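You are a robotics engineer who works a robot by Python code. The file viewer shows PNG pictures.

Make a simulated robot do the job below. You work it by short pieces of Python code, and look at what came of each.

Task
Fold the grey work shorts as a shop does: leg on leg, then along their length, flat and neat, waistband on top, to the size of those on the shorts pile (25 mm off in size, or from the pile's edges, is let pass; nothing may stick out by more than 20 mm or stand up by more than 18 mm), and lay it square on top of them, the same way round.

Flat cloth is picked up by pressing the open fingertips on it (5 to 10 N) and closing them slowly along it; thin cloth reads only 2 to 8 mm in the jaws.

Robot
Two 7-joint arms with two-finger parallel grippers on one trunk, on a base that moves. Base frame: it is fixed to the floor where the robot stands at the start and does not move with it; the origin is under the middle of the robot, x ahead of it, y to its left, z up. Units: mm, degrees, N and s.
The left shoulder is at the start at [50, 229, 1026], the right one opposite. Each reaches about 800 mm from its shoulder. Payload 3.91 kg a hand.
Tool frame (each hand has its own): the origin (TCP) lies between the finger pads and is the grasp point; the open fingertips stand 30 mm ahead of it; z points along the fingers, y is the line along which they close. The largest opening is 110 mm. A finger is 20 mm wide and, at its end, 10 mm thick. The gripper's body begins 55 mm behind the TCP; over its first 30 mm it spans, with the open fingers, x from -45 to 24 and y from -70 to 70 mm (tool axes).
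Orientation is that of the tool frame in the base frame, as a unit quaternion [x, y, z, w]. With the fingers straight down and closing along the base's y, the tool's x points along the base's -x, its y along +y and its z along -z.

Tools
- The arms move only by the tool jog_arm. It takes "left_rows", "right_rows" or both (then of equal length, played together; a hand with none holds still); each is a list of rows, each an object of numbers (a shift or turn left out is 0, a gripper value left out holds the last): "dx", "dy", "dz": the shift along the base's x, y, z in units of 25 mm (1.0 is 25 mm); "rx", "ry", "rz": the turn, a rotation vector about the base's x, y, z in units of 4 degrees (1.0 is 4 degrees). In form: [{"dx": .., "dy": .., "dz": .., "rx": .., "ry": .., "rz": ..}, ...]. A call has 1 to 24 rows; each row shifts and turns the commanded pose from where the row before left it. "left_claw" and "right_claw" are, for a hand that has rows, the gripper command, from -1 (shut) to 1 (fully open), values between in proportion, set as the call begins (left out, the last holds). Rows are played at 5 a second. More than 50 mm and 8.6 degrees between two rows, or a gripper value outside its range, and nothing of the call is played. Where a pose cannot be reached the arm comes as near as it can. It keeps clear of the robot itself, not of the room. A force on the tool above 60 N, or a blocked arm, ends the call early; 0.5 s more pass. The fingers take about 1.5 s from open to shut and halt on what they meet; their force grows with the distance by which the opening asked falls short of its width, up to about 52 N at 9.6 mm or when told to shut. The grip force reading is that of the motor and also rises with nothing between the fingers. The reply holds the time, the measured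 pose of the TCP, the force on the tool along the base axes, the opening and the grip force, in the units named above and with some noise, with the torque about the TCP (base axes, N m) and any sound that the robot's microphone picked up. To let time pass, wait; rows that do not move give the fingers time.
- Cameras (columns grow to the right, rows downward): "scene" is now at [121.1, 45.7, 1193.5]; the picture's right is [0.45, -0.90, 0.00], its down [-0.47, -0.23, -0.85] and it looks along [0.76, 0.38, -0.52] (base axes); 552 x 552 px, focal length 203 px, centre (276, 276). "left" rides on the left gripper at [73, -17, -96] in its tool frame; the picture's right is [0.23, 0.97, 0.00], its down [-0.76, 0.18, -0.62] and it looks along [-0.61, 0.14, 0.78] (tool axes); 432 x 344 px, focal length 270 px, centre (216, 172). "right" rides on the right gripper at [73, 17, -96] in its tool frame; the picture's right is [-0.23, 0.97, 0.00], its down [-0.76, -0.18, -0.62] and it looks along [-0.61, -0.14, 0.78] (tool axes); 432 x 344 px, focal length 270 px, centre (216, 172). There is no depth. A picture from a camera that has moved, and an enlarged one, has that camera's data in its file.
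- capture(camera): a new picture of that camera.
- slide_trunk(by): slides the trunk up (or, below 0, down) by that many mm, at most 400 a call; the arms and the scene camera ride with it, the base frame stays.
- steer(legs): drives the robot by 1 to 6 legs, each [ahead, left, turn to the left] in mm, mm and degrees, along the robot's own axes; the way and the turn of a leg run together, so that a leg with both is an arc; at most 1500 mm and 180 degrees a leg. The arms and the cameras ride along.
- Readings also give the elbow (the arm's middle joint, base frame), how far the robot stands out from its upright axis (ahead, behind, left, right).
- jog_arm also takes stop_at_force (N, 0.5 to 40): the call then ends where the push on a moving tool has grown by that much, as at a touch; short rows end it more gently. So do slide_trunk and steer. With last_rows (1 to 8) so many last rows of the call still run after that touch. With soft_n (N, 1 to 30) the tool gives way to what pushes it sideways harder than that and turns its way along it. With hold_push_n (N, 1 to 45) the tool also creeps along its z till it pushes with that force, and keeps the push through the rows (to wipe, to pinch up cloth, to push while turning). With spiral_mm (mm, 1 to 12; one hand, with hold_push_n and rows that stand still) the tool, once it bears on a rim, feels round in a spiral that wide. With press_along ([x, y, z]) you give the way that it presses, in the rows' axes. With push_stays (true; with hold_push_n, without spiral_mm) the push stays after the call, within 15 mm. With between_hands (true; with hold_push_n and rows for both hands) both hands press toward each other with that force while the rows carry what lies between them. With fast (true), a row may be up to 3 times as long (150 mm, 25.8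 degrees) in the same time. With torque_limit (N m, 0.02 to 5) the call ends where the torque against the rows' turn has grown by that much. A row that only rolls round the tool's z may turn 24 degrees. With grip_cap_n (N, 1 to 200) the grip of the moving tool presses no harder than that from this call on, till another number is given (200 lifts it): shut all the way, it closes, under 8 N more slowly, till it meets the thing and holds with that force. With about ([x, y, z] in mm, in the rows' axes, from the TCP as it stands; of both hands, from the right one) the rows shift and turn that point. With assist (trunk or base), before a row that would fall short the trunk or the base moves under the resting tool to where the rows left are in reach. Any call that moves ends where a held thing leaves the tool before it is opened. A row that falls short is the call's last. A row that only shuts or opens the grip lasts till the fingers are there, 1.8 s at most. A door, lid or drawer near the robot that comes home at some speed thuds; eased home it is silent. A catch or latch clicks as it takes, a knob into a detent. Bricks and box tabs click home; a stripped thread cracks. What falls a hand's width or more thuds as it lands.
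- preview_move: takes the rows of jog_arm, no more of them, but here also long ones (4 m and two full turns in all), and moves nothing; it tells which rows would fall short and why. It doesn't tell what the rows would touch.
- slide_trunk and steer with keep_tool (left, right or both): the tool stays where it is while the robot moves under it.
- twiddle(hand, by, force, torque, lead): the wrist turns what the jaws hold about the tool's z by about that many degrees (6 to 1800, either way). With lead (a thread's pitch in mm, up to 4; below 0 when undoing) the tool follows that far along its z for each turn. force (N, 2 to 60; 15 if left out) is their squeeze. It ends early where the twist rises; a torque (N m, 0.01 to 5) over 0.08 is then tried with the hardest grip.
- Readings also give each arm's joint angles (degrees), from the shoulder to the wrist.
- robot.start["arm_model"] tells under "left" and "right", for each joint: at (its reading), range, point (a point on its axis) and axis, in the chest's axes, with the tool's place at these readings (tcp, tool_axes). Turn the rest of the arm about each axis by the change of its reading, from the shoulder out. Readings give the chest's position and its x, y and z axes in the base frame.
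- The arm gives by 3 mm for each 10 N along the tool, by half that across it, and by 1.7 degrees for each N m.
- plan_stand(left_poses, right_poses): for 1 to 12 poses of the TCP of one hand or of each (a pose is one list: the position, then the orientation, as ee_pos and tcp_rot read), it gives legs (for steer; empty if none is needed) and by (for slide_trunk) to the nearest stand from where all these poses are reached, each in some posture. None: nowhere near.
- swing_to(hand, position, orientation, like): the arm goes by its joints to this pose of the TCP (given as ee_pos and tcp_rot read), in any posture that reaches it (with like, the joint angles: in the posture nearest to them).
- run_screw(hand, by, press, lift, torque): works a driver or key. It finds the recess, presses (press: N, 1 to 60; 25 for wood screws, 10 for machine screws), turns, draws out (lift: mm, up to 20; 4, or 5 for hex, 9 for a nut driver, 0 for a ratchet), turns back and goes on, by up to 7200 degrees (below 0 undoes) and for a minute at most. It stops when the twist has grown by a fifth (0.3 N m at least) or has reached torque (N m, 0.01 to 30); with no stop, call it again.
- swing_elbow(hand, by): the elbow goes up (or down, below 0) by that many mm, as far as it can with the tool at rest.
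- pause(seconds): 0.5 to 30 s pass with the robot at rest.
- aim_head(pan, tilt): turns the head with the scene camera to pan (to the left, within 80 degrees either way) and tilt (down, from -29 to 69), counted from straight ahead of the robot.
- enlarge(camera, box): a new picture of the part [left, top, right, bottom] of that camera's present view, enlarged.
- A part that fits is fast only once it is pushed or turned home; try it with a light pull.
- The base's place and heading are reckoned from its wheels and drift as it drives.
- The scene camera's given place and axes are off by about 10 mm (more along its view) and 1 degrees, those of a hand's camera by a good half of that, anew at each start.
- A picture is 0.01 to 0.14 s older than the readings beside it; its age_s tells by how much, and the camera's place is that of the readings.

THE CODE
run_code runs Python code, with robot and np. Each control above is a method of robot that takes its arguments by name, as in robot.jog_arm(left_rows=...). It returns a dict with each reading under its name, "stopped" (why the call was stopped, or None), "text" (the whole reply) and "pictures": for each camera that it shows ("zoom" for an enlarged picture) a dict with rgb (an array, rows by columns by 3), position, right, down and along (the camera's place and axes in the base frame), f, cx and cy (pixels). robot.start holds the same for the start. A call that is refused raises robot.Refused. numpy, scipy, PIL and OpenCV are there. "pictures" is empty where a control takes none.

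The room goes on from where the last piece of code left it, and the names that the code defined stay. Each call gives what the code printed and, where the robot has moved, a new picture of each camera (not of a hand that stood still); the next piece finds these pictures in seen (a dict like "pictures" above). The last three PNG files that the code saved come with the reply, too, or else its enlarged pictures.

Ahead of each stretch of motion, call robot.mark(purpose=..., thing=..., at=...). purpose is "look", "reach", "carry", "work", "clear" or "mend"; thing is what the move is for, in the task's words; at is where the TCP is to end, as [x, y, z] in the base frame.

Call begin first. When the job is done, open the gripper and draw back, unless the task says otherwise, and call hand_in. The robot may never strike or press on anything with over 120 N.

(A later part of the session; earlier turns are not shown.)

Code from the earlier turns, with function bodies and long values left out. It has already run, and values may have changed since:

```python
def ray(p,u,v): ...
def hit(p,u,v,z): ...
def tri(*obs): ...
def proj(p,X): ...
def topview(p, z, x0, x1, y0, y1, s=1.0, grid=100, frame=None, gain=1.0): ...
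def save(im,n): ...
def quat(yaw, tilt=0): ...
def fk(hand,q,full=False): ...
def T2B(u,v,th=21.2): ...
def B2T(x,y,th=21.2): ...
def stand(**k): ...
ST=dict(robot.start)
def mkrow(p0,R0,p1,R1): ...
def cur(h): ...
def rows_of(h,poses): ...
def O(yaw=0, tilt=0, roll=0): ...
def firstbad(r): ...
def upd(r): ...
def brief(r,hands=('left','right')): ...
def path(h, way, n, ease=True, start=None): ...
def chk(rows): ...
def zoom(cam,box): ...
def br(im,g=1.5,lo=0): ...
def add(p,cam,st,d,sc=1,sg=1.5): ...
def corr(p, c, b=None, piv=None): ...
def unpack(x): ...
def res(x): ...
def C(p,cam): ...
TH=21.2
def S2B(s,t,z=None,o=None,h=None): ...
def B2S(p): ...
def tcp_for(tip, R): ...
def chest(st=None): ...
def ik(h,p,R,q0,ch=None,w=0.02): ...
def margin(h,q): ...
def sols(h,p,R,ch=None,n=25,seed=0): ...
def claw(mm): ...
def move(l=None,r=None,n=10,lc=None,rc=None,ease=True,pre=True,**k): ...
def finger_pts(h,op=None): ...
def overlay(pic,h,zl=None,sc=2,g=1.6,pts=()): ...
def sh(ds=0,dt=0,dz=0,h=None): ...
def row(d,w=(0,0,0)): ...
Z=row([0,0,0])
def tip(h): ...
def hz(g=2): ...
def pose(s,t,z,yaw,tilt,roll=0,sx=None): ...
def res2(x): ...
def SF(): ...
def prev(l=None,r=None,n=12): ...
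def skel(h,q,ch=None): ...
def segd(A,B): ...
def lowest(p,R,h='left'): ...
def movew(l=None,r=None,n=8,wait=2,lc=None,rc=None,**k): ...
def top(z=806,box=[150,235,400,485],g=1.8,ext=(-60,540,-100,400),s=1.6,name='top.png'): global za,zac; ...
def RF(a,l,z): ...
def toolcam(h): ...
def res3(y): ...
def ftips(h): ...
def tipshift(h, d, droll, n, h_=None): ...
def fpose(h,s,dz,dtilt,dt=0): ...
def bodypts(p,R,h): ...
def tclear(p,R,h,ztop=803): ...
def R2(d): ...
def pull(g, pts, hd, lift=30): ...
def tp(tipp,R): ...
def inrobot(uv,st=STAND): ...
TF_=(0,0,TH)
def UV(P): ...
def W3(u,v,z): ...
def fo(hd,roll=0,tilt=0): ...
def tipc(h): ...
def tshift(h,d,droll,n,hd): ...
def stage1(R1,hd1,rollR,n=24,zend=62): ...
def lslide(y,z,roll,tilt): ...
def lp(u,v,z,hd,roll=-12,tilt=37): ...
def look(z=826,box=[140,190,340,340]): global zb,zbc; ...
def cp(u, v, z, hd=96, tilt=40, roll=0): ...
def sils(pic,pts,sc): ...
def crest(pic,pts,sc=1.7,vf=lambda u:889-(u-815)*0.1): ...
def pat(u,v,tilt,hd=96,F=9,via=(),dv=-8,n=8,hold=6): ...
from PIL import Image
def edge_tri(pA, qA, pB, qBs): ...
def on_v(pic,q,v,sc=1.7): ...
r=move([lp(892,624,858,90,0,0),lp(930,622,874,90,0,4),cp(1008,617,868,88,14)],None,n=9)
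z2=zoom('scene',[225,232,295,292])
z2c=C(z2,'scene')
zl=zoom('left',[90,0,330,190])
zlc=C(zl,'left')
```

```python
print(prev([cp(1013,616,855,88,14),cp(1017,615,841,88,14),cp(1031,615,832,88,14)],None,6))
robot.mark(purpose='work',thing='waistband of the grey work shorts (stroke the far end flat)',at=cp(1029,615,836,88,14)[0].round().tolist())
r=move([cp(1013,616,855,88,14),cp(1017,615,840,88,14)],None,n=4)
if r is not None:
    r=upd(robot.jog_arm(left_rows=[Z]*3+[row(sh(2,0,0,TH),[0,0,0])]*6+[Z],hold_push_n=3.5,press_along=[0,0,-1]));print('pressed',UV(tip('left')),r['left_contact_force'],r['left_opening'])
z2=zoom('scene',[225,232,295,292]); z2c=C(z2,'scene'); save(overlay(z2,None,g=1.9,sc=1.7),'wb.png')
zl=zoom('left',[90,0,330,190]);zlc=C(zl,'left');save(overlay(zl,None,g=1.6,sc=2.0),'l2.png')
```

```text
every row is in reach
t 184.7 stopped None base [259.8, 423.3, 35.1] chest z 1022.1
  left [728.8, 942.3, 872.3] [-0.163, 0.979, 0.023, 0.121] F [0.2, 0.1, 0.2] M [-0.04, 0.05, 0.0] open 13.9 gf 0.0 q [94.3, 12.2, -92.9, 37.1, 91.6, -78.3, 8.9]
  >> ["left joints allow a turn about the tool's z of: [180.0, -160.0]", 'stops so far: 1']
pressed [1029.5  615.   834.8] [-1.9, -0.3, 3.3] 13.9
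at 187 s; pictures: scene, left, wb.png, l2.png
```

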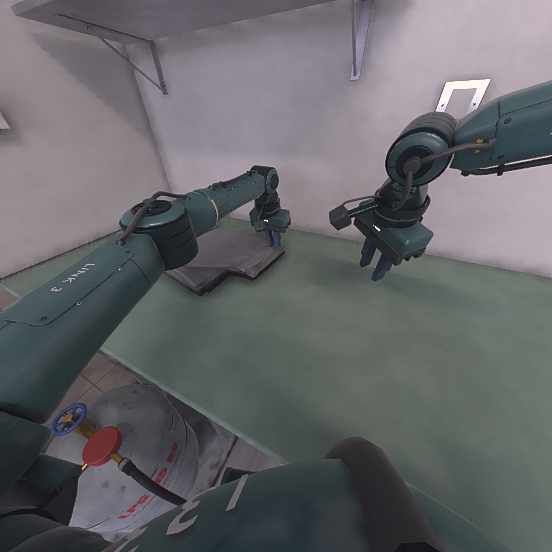

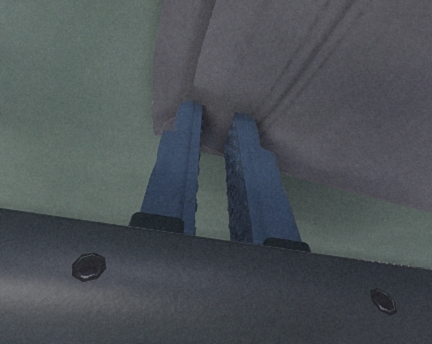

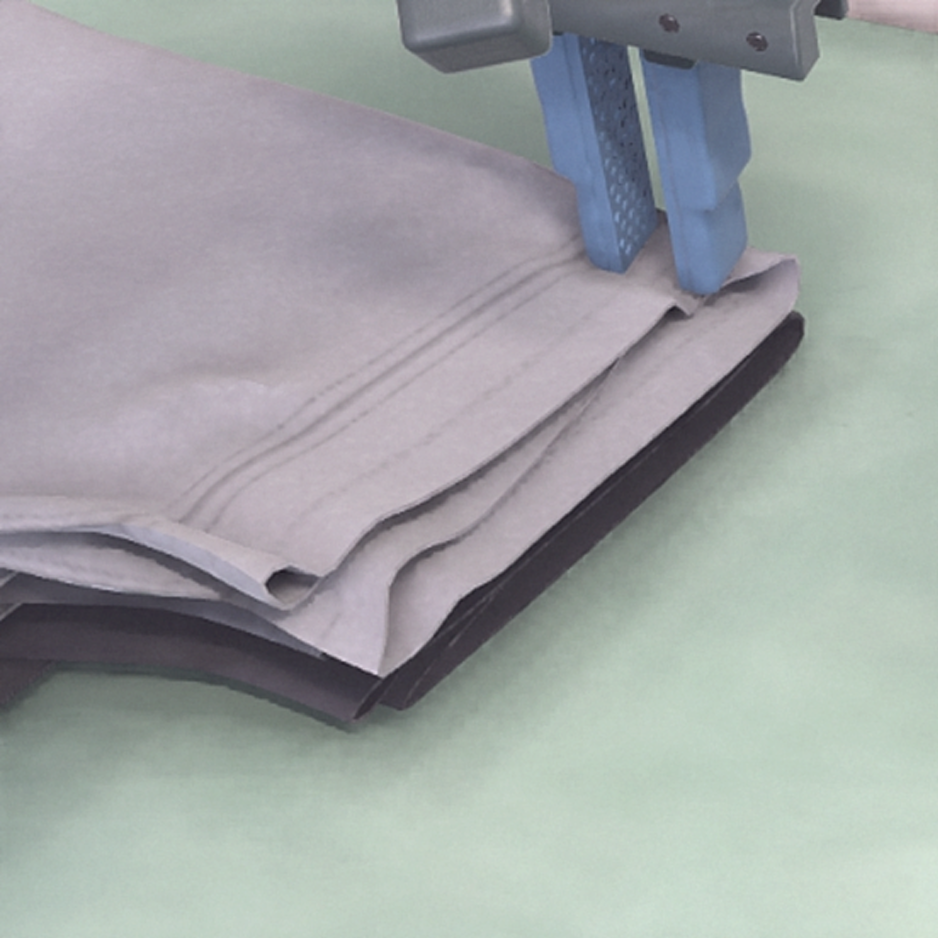

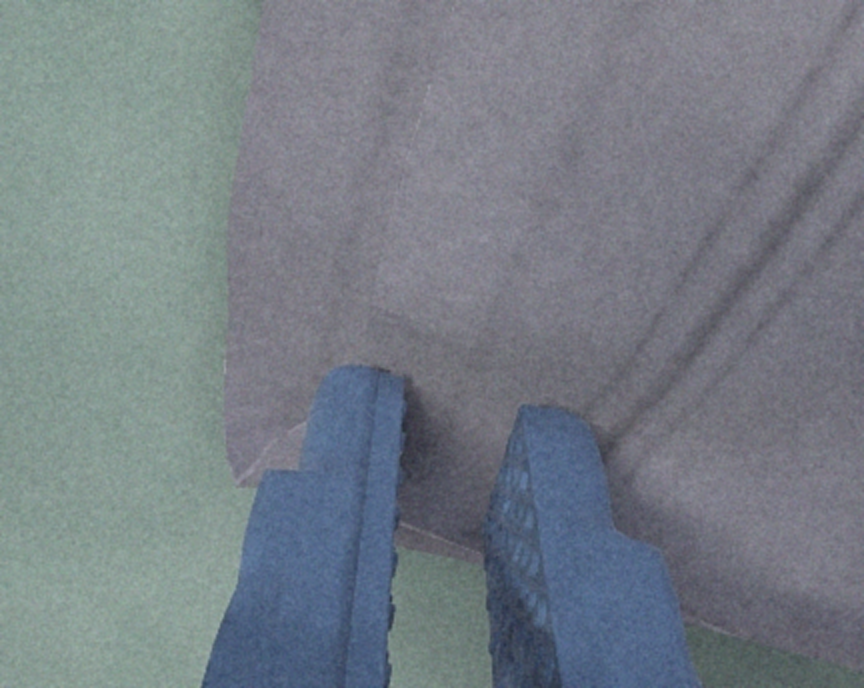

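```python
robot.mark(purpose='clear',thing='grey work shorts on the shorts pile',at=lp(825,760,1000,90,0,0)[0].round().tolist())
r=move([cp(1029,615,862,88,14)],None,n=2,ease=False)
r=move([cp(990,640,915,88,12),lp(825,760,1000,90,0,0)],None,n=11,lc=110)
z2=zoom('scene',[225,232,295,292]); z2c=C(z2,'scene'); save(overlay(z2,None,g=1.9,sc=1.7),'wb.png')
p=robot.capture(camera='left')['pictures']['left']; pl=C(p,'left');save(overlay(p,None,g=1.6,sc=2.2),'l.png')
zb=zoom('scene',[140,195,310,330]);zbc=C(zb,'scene');save(overlay(zb,None,g=1.9,sc=1.7),'s.png')
```

```text
t 188.0 stopped None base [259.8, 423.3, 35.1] chest z 1022.1
  left [739.2, 946.5, 891.6] [-0.168, 0.978, 0.02, 0.122] F [0.4, 0.3, 0.1] M [-0.04, 0.08, -0.01] open 13.9 gf 0.1 q [95.3, 6.7, -90.8, 26.0, 91.7, -80.5, 3.8]
  >> ["left joints allow a turn about the tool's z of: [170.0, -170.0]", 'stops so far: 1']
t 190.7 stopped None base [259.8, 423.3, 35.1] chest z 1022.8
  left [494.9, 1007.3, 1030.3] [-0.182, 0.983, -0.001, -0.001] F [0.1, -0.3, 0.0] M [0.04, 0.01, -0.01] open 109.6 gf 0.0 q [114.9, 45.6, -94.3, 67.7, 101.4, -109.1, 9.3]
  >> ["left joints allow a turn about the tool's z of: [180.0, -160.0]", 'stops so far: 1']
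at 191 s; pictures: scene, left, wb.png, l.png, s.png
```

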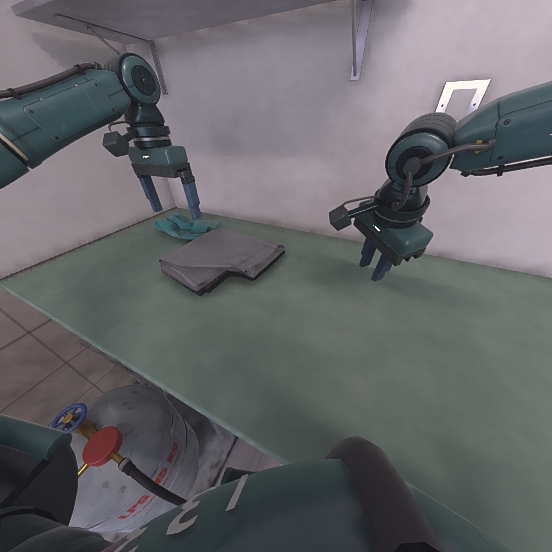

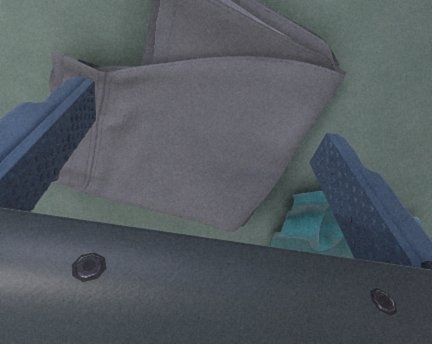

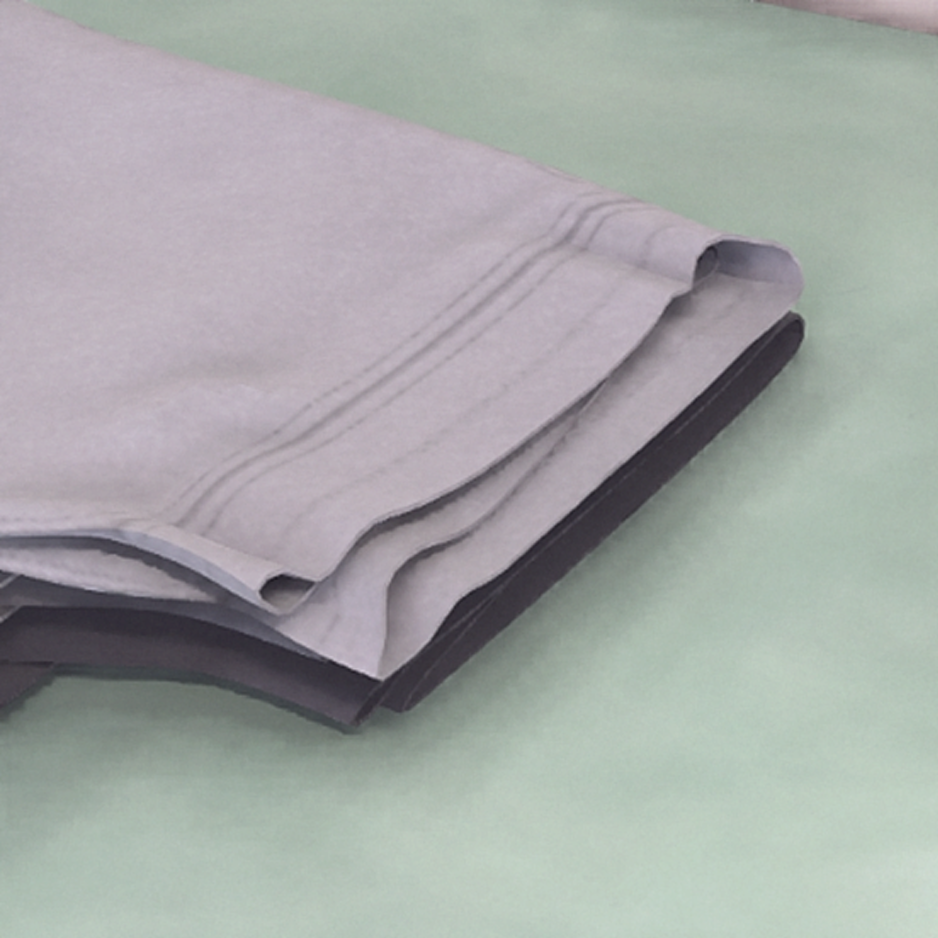

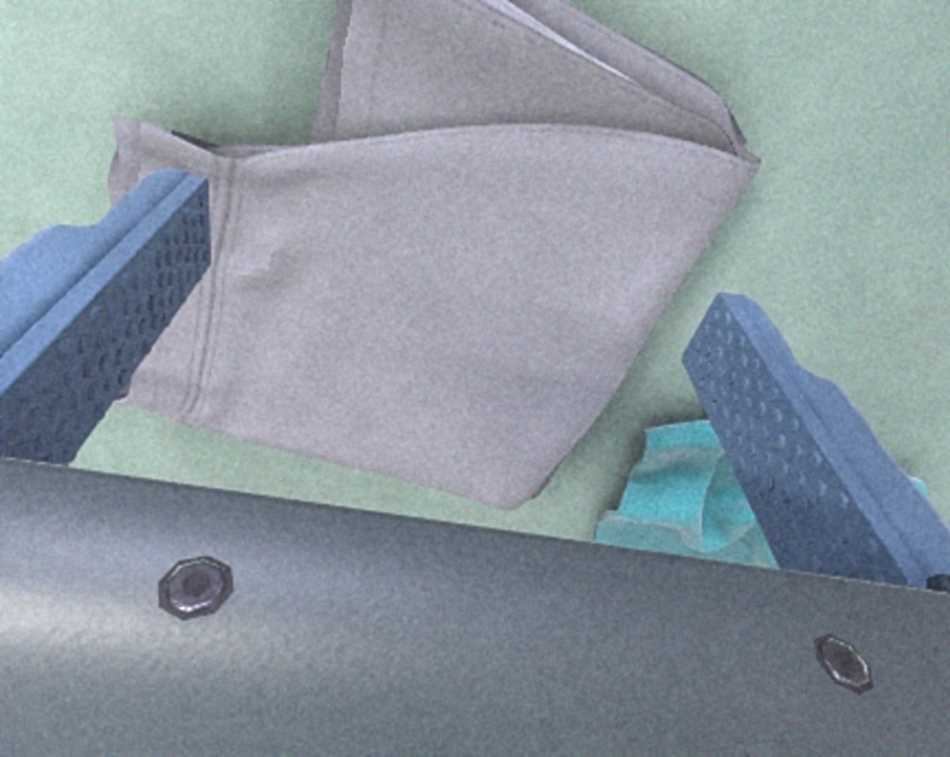

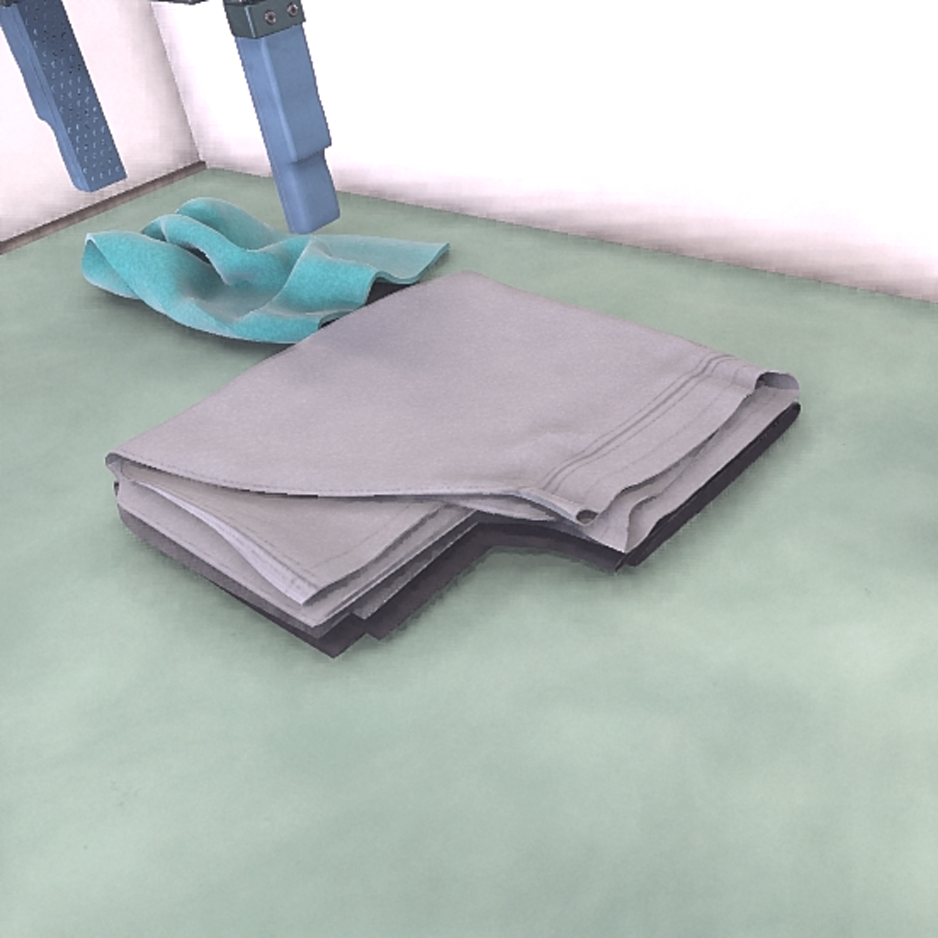

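```python
print('far ridge',[on_v(z2c,q,v).tolist() for q,v in [((700,255),600),((718,238),600),((765,242),594),((693,288),600),((803,290),585)]])
za=zoom('scene',[152,250,200,298]);zac=C(za,'scene');save(overlay(za,None,g=2.0,sc=1.7),'a.png')
zl=zoom('left',[230,0,370,110]);zlc=C(zl,'left');save(overlay(zl,None,g=1.6,sc=2.0),'l2.png')
save(topview(pl,840,740,1140,540,960,2.0,frame=TF_,gain=1.7,grid=50),'top.png')
```

```text
far ridge [[1022.0, 600.0, 853.2], [1032.2, 600.0, 852.5], [1046.7, 594.0, 845.3], [1017.9, 600.0, 846.4], [1049.7, 585.0, 832.3]]
at 191 s; pictures: a.png, l2.png, top.png
```

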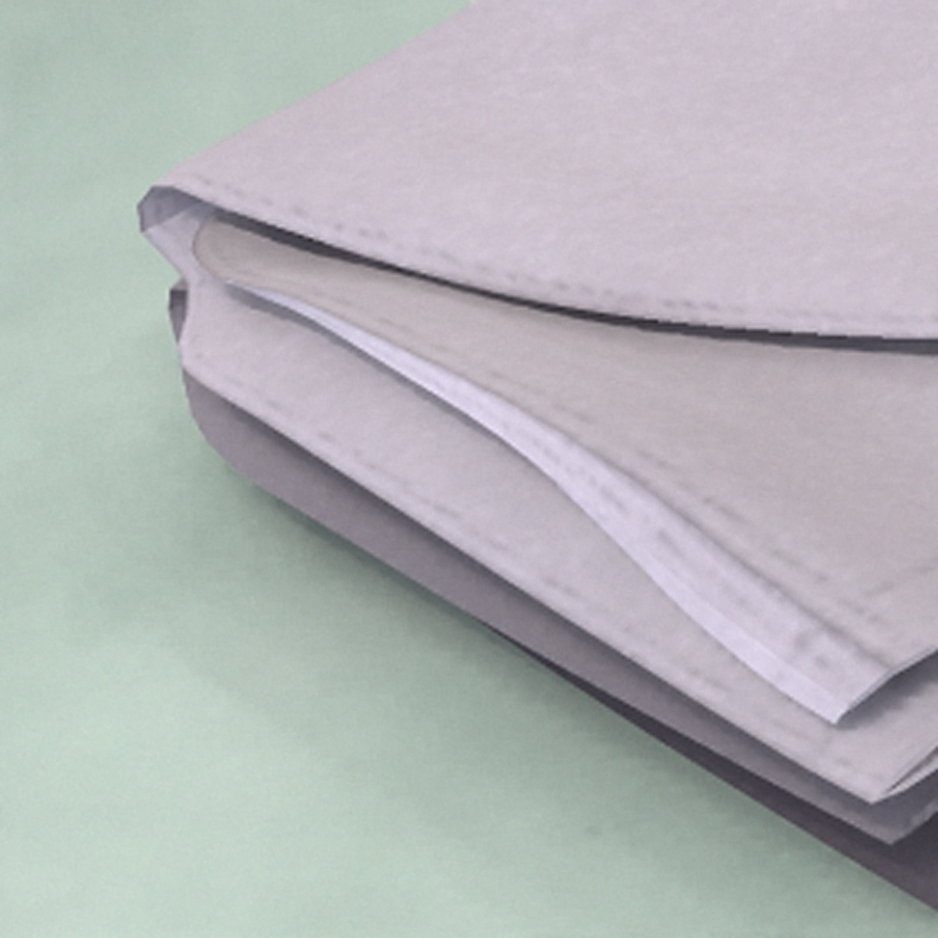

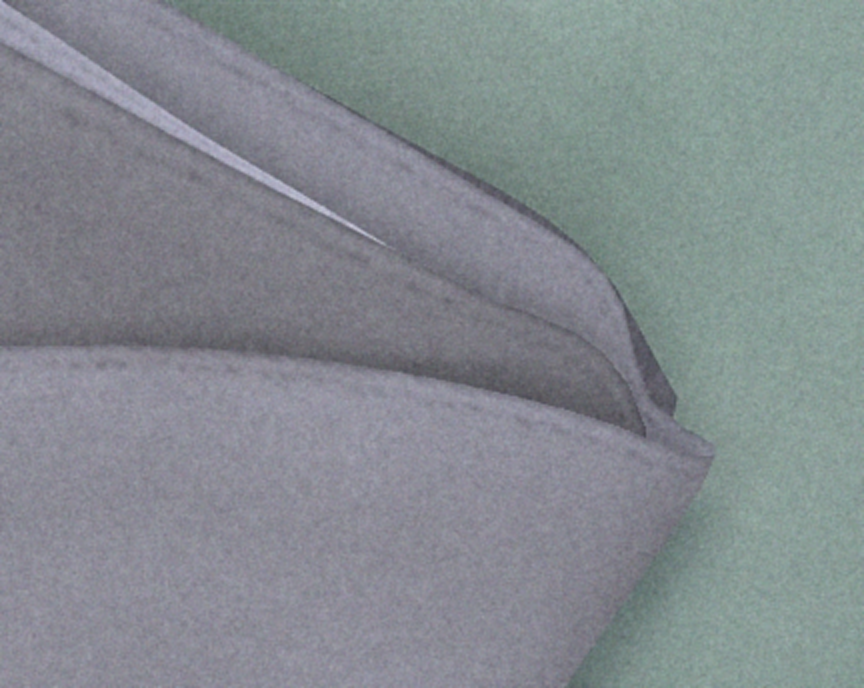

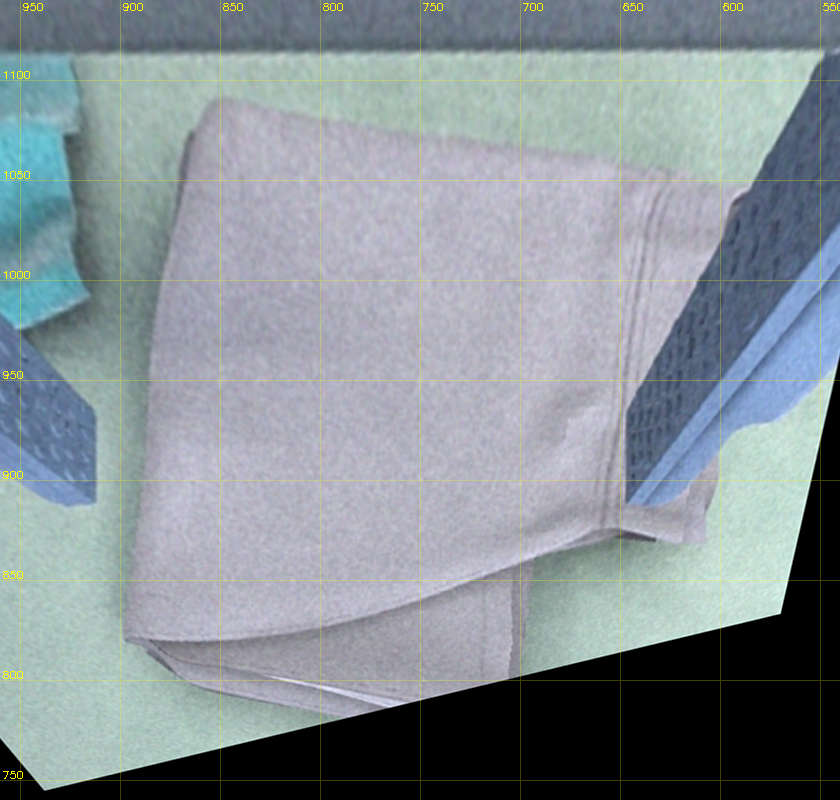

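```python
for a,b in [((139,210),(714,455)),((155,187),(700,457)),((169,295),(677,402)),((184,368),(610,278)),((192,245),(640,405))]:
    X,e=tri((zac,a[0]/1.7,a[1]/1.7),(zlc,b[0]/2,b[1]/2));print(a,UV(X),e)
def curve_tri(pA,qA,pB,qB,n=200):
    # qA: points on edge in A; qB: polyline of the same edge in B
    qB=np.array(qB,float);t=np.linspace(0,len(qB)-1,n);Q=np.c_[np.interp(t,range(len(qB)),qB[:,0]),np.interp(t,range(len(qB)),qB[:,1])]
    for a in qA:
        best=min((tri((pA,*a),(pB,*q)) for q in Q[::1]),key=lambda r:r[1][0]+0*r[1][1])
        print(np.round(a),UV(best[0]),best[1])
print('L1 outseam')
curve_tri(zac,np.array([(170,187),(220,207),(330,240),(440,273),(560,305),(700,325),(900,338)])/1.7,zlc,np.array([(0,346),(130,346),(290,358),(420,377),(530,400),(645,437),(690,455),(712,457)])/2)
print('hem top seam')
curve_tri(zac,np.array([(300,305),(400,355),(500,410)])/1.7,zlc,np.array([(0,45),(130,115),(250,178),(385,245),(490,300),(570,335)])/2)
print(crest(zbc,[(130,442),(200,402),(250,371),(300,341),(350,314),(400,293),(450,275)]))
```

```text
(139, 210) [819.8 898.2 839.7] [0.7, 0.7]
(155, 187) [819.9 892.8 845.3] [0.1, 0.1]
(169, 295) [816.  894.  827.3] [0.4, 0.4]
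(184, 368) [800.6 871.9 830.1] [0.2, 0.2]
(192, 245) [815.4 881.6 840.5] [0.4, 0.4]
L1 outseam
[100. 110.] [819.7 888.9 846.4] [0.0, 0.0]
[129. 122.] [818.7 877.1 846.5] [0.0, 0.0]
[194. 141.] [818.  852.8 847.7] [0.0, 0.0]
[259. 161.] [819.6 832.6 846.4] [0.1, 0.1]
[329. 179.] [822.8 813.3 844.1] [0.0, 0.0]
[412. 191.] [827.1 790.2 844.3] [0.1, 0.1]
[529. 199.] [838.4 774.2 835.7] [7.0, 7.0]
hem top seam
[176. 179.] [805.1 845.2 846.3] [0.0, 0.0]
[235. 209.] [800.3 819.2 848.2] [0.0, 0.0]
[294. 241.] [796.2 795.6 848.3] [0.0, 0.0]
[[829.0, 887.0, 848.0], [875.0, 883.0, 850.0], [911.0, 879.0, 852.0], [949.0, 875.0, 854.0], [990.0, 872.0, 854.0], [1033.0, 868.0, 850.0], [1079.0, 863.0, 845.0]]
at 191 s; pictures: none, as the robot has not moved
```

```python
p0=C(robot.start['pictures']['scene'],'scene');p1=C(robot.capture(camera='scene')['pictures']['scene'],'scene')
a=topview(p0,812,560,1260,-300,1300,0.6,frame=TF_,gain=1.7,grid=100);b=topview(p1,812,560,1260,-300,1300,0.6,frame=TF_,gain=1.7,grid=100)
save(np.vstack([np.array(a),np.array(b)]),'cmp.png') if not hasattr(a,'save') else Image.fromarray(np.vstack([np.array(a),np.array(b)])).save('cmp.png')
print(UV(tipc('left')),UV(tipc('right')),ST['left_opening'],ST['right_opening'])
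```

```text
[ 825.6  760.1 1000.3] [881.2 329.5 931.3] 109.6 28.5
at 191 s; pictures: cmp.png
```

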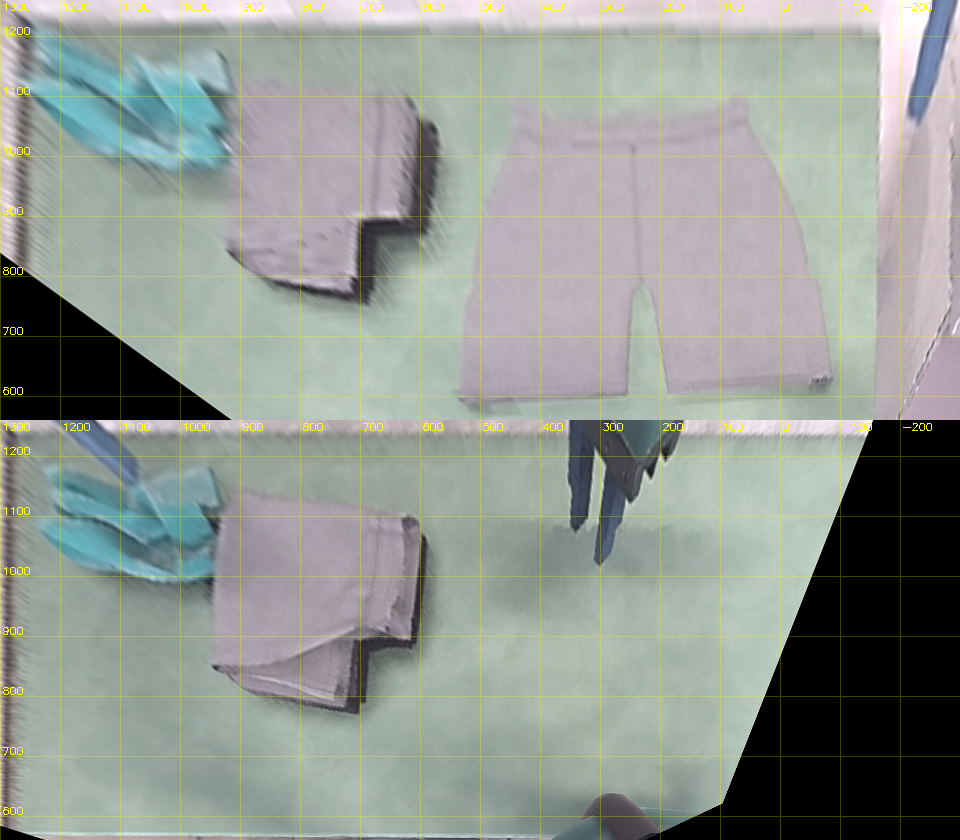

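```python
pl_,Rl=cur('left');pr_,Rr=cur('right')
d=W3(-90,0,0)-W3(0,0,0)
tl=np.array(pl_)+d+[0,0,10];tr=np.array(pr_)+d+[0,0,40]
robot.mark(purpose='clear',thing='grey work shorts on the shorts pile',at=tl.round().tolist())
r=move([(tl,Rl)],[(tr,Rr)],n=7,rc=110)
zb=zoom('scene',[140,195,310,330]);zbc=C(zb,'scene');save(overlay(zb,None,g=1.9,sc=1.7),'s.png')
```

```text
t 192.5 stopped None base [259.8, 423.3, 35.1] chest z 1023.0
  left [410.8, 974.2, 1039.6] [-0.183, 0.983, -0.001, -0.001] F [0.4, 0.0, -0.1] M [0.01, 0.06, 0.0] open 109.6 gf 0.1 q [122.9, 60.8, -96.8, 89.6, 106.5, -112.0, 17.1]
  right [610.9, 590.4, 999.9] [0.213, 0.968, 0.082, 0.105] F [0.1, 0.2, -0.5] M [-0.03, 0.0, -0.02] open 110.0 gf 0.0 q [145.7, 21.4, -118.3, 113.5, -58.3, 70.1, -44.4]
  >> ["left joints allow a turn about the tool's z of: [190.0, -160.0]", "right joints allow a turn about the tool's z of: [240.0, -130.0]", 'stops so far: 1']
at 192 s; pictures: scene, right, left, s.png
```

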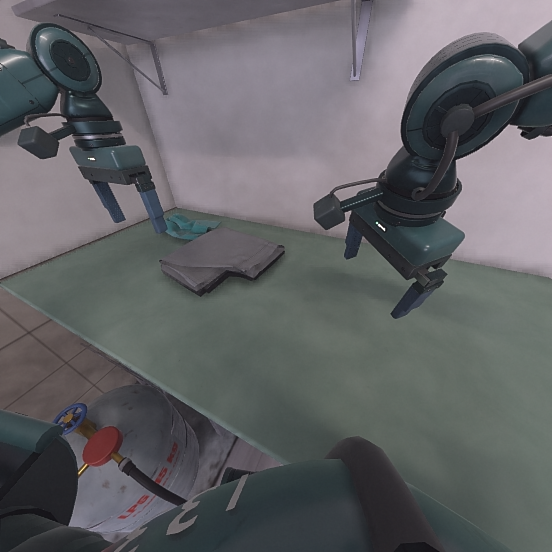

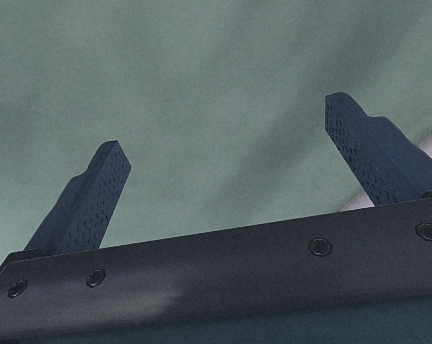

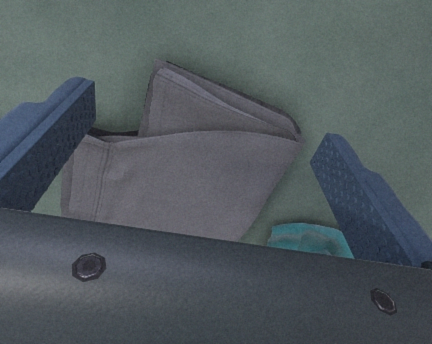

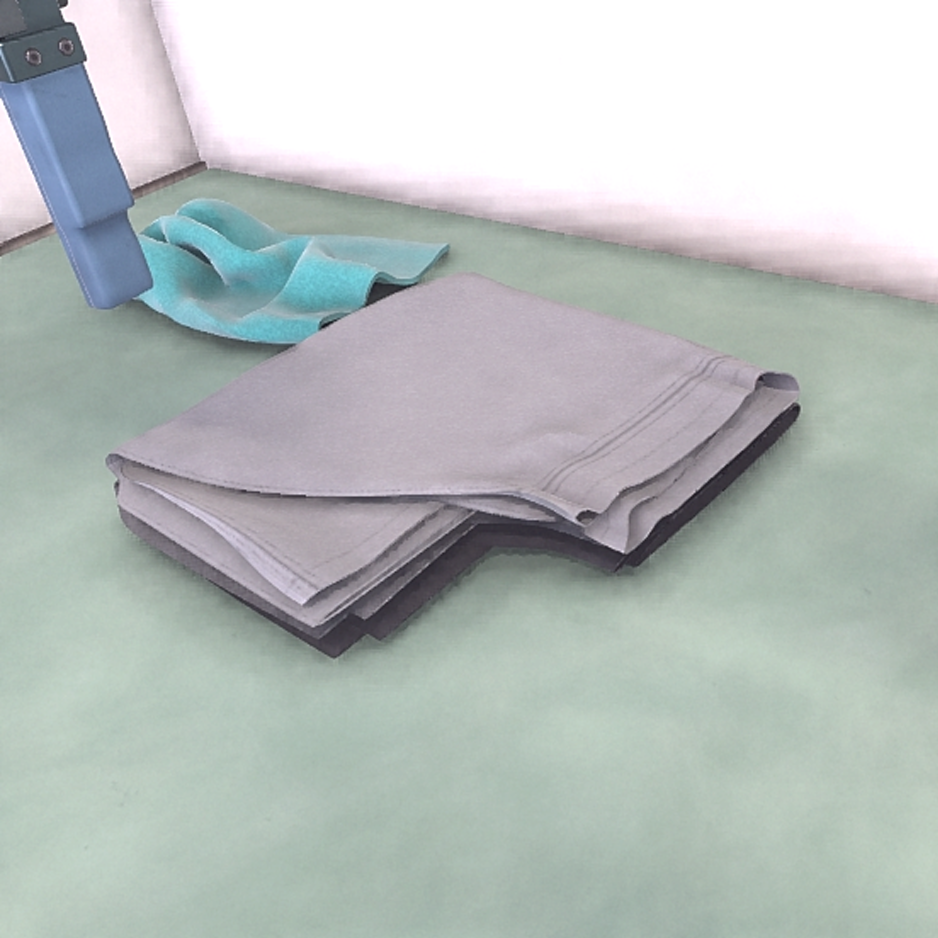

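Request:
hand_in()

```text
Handed in.
```

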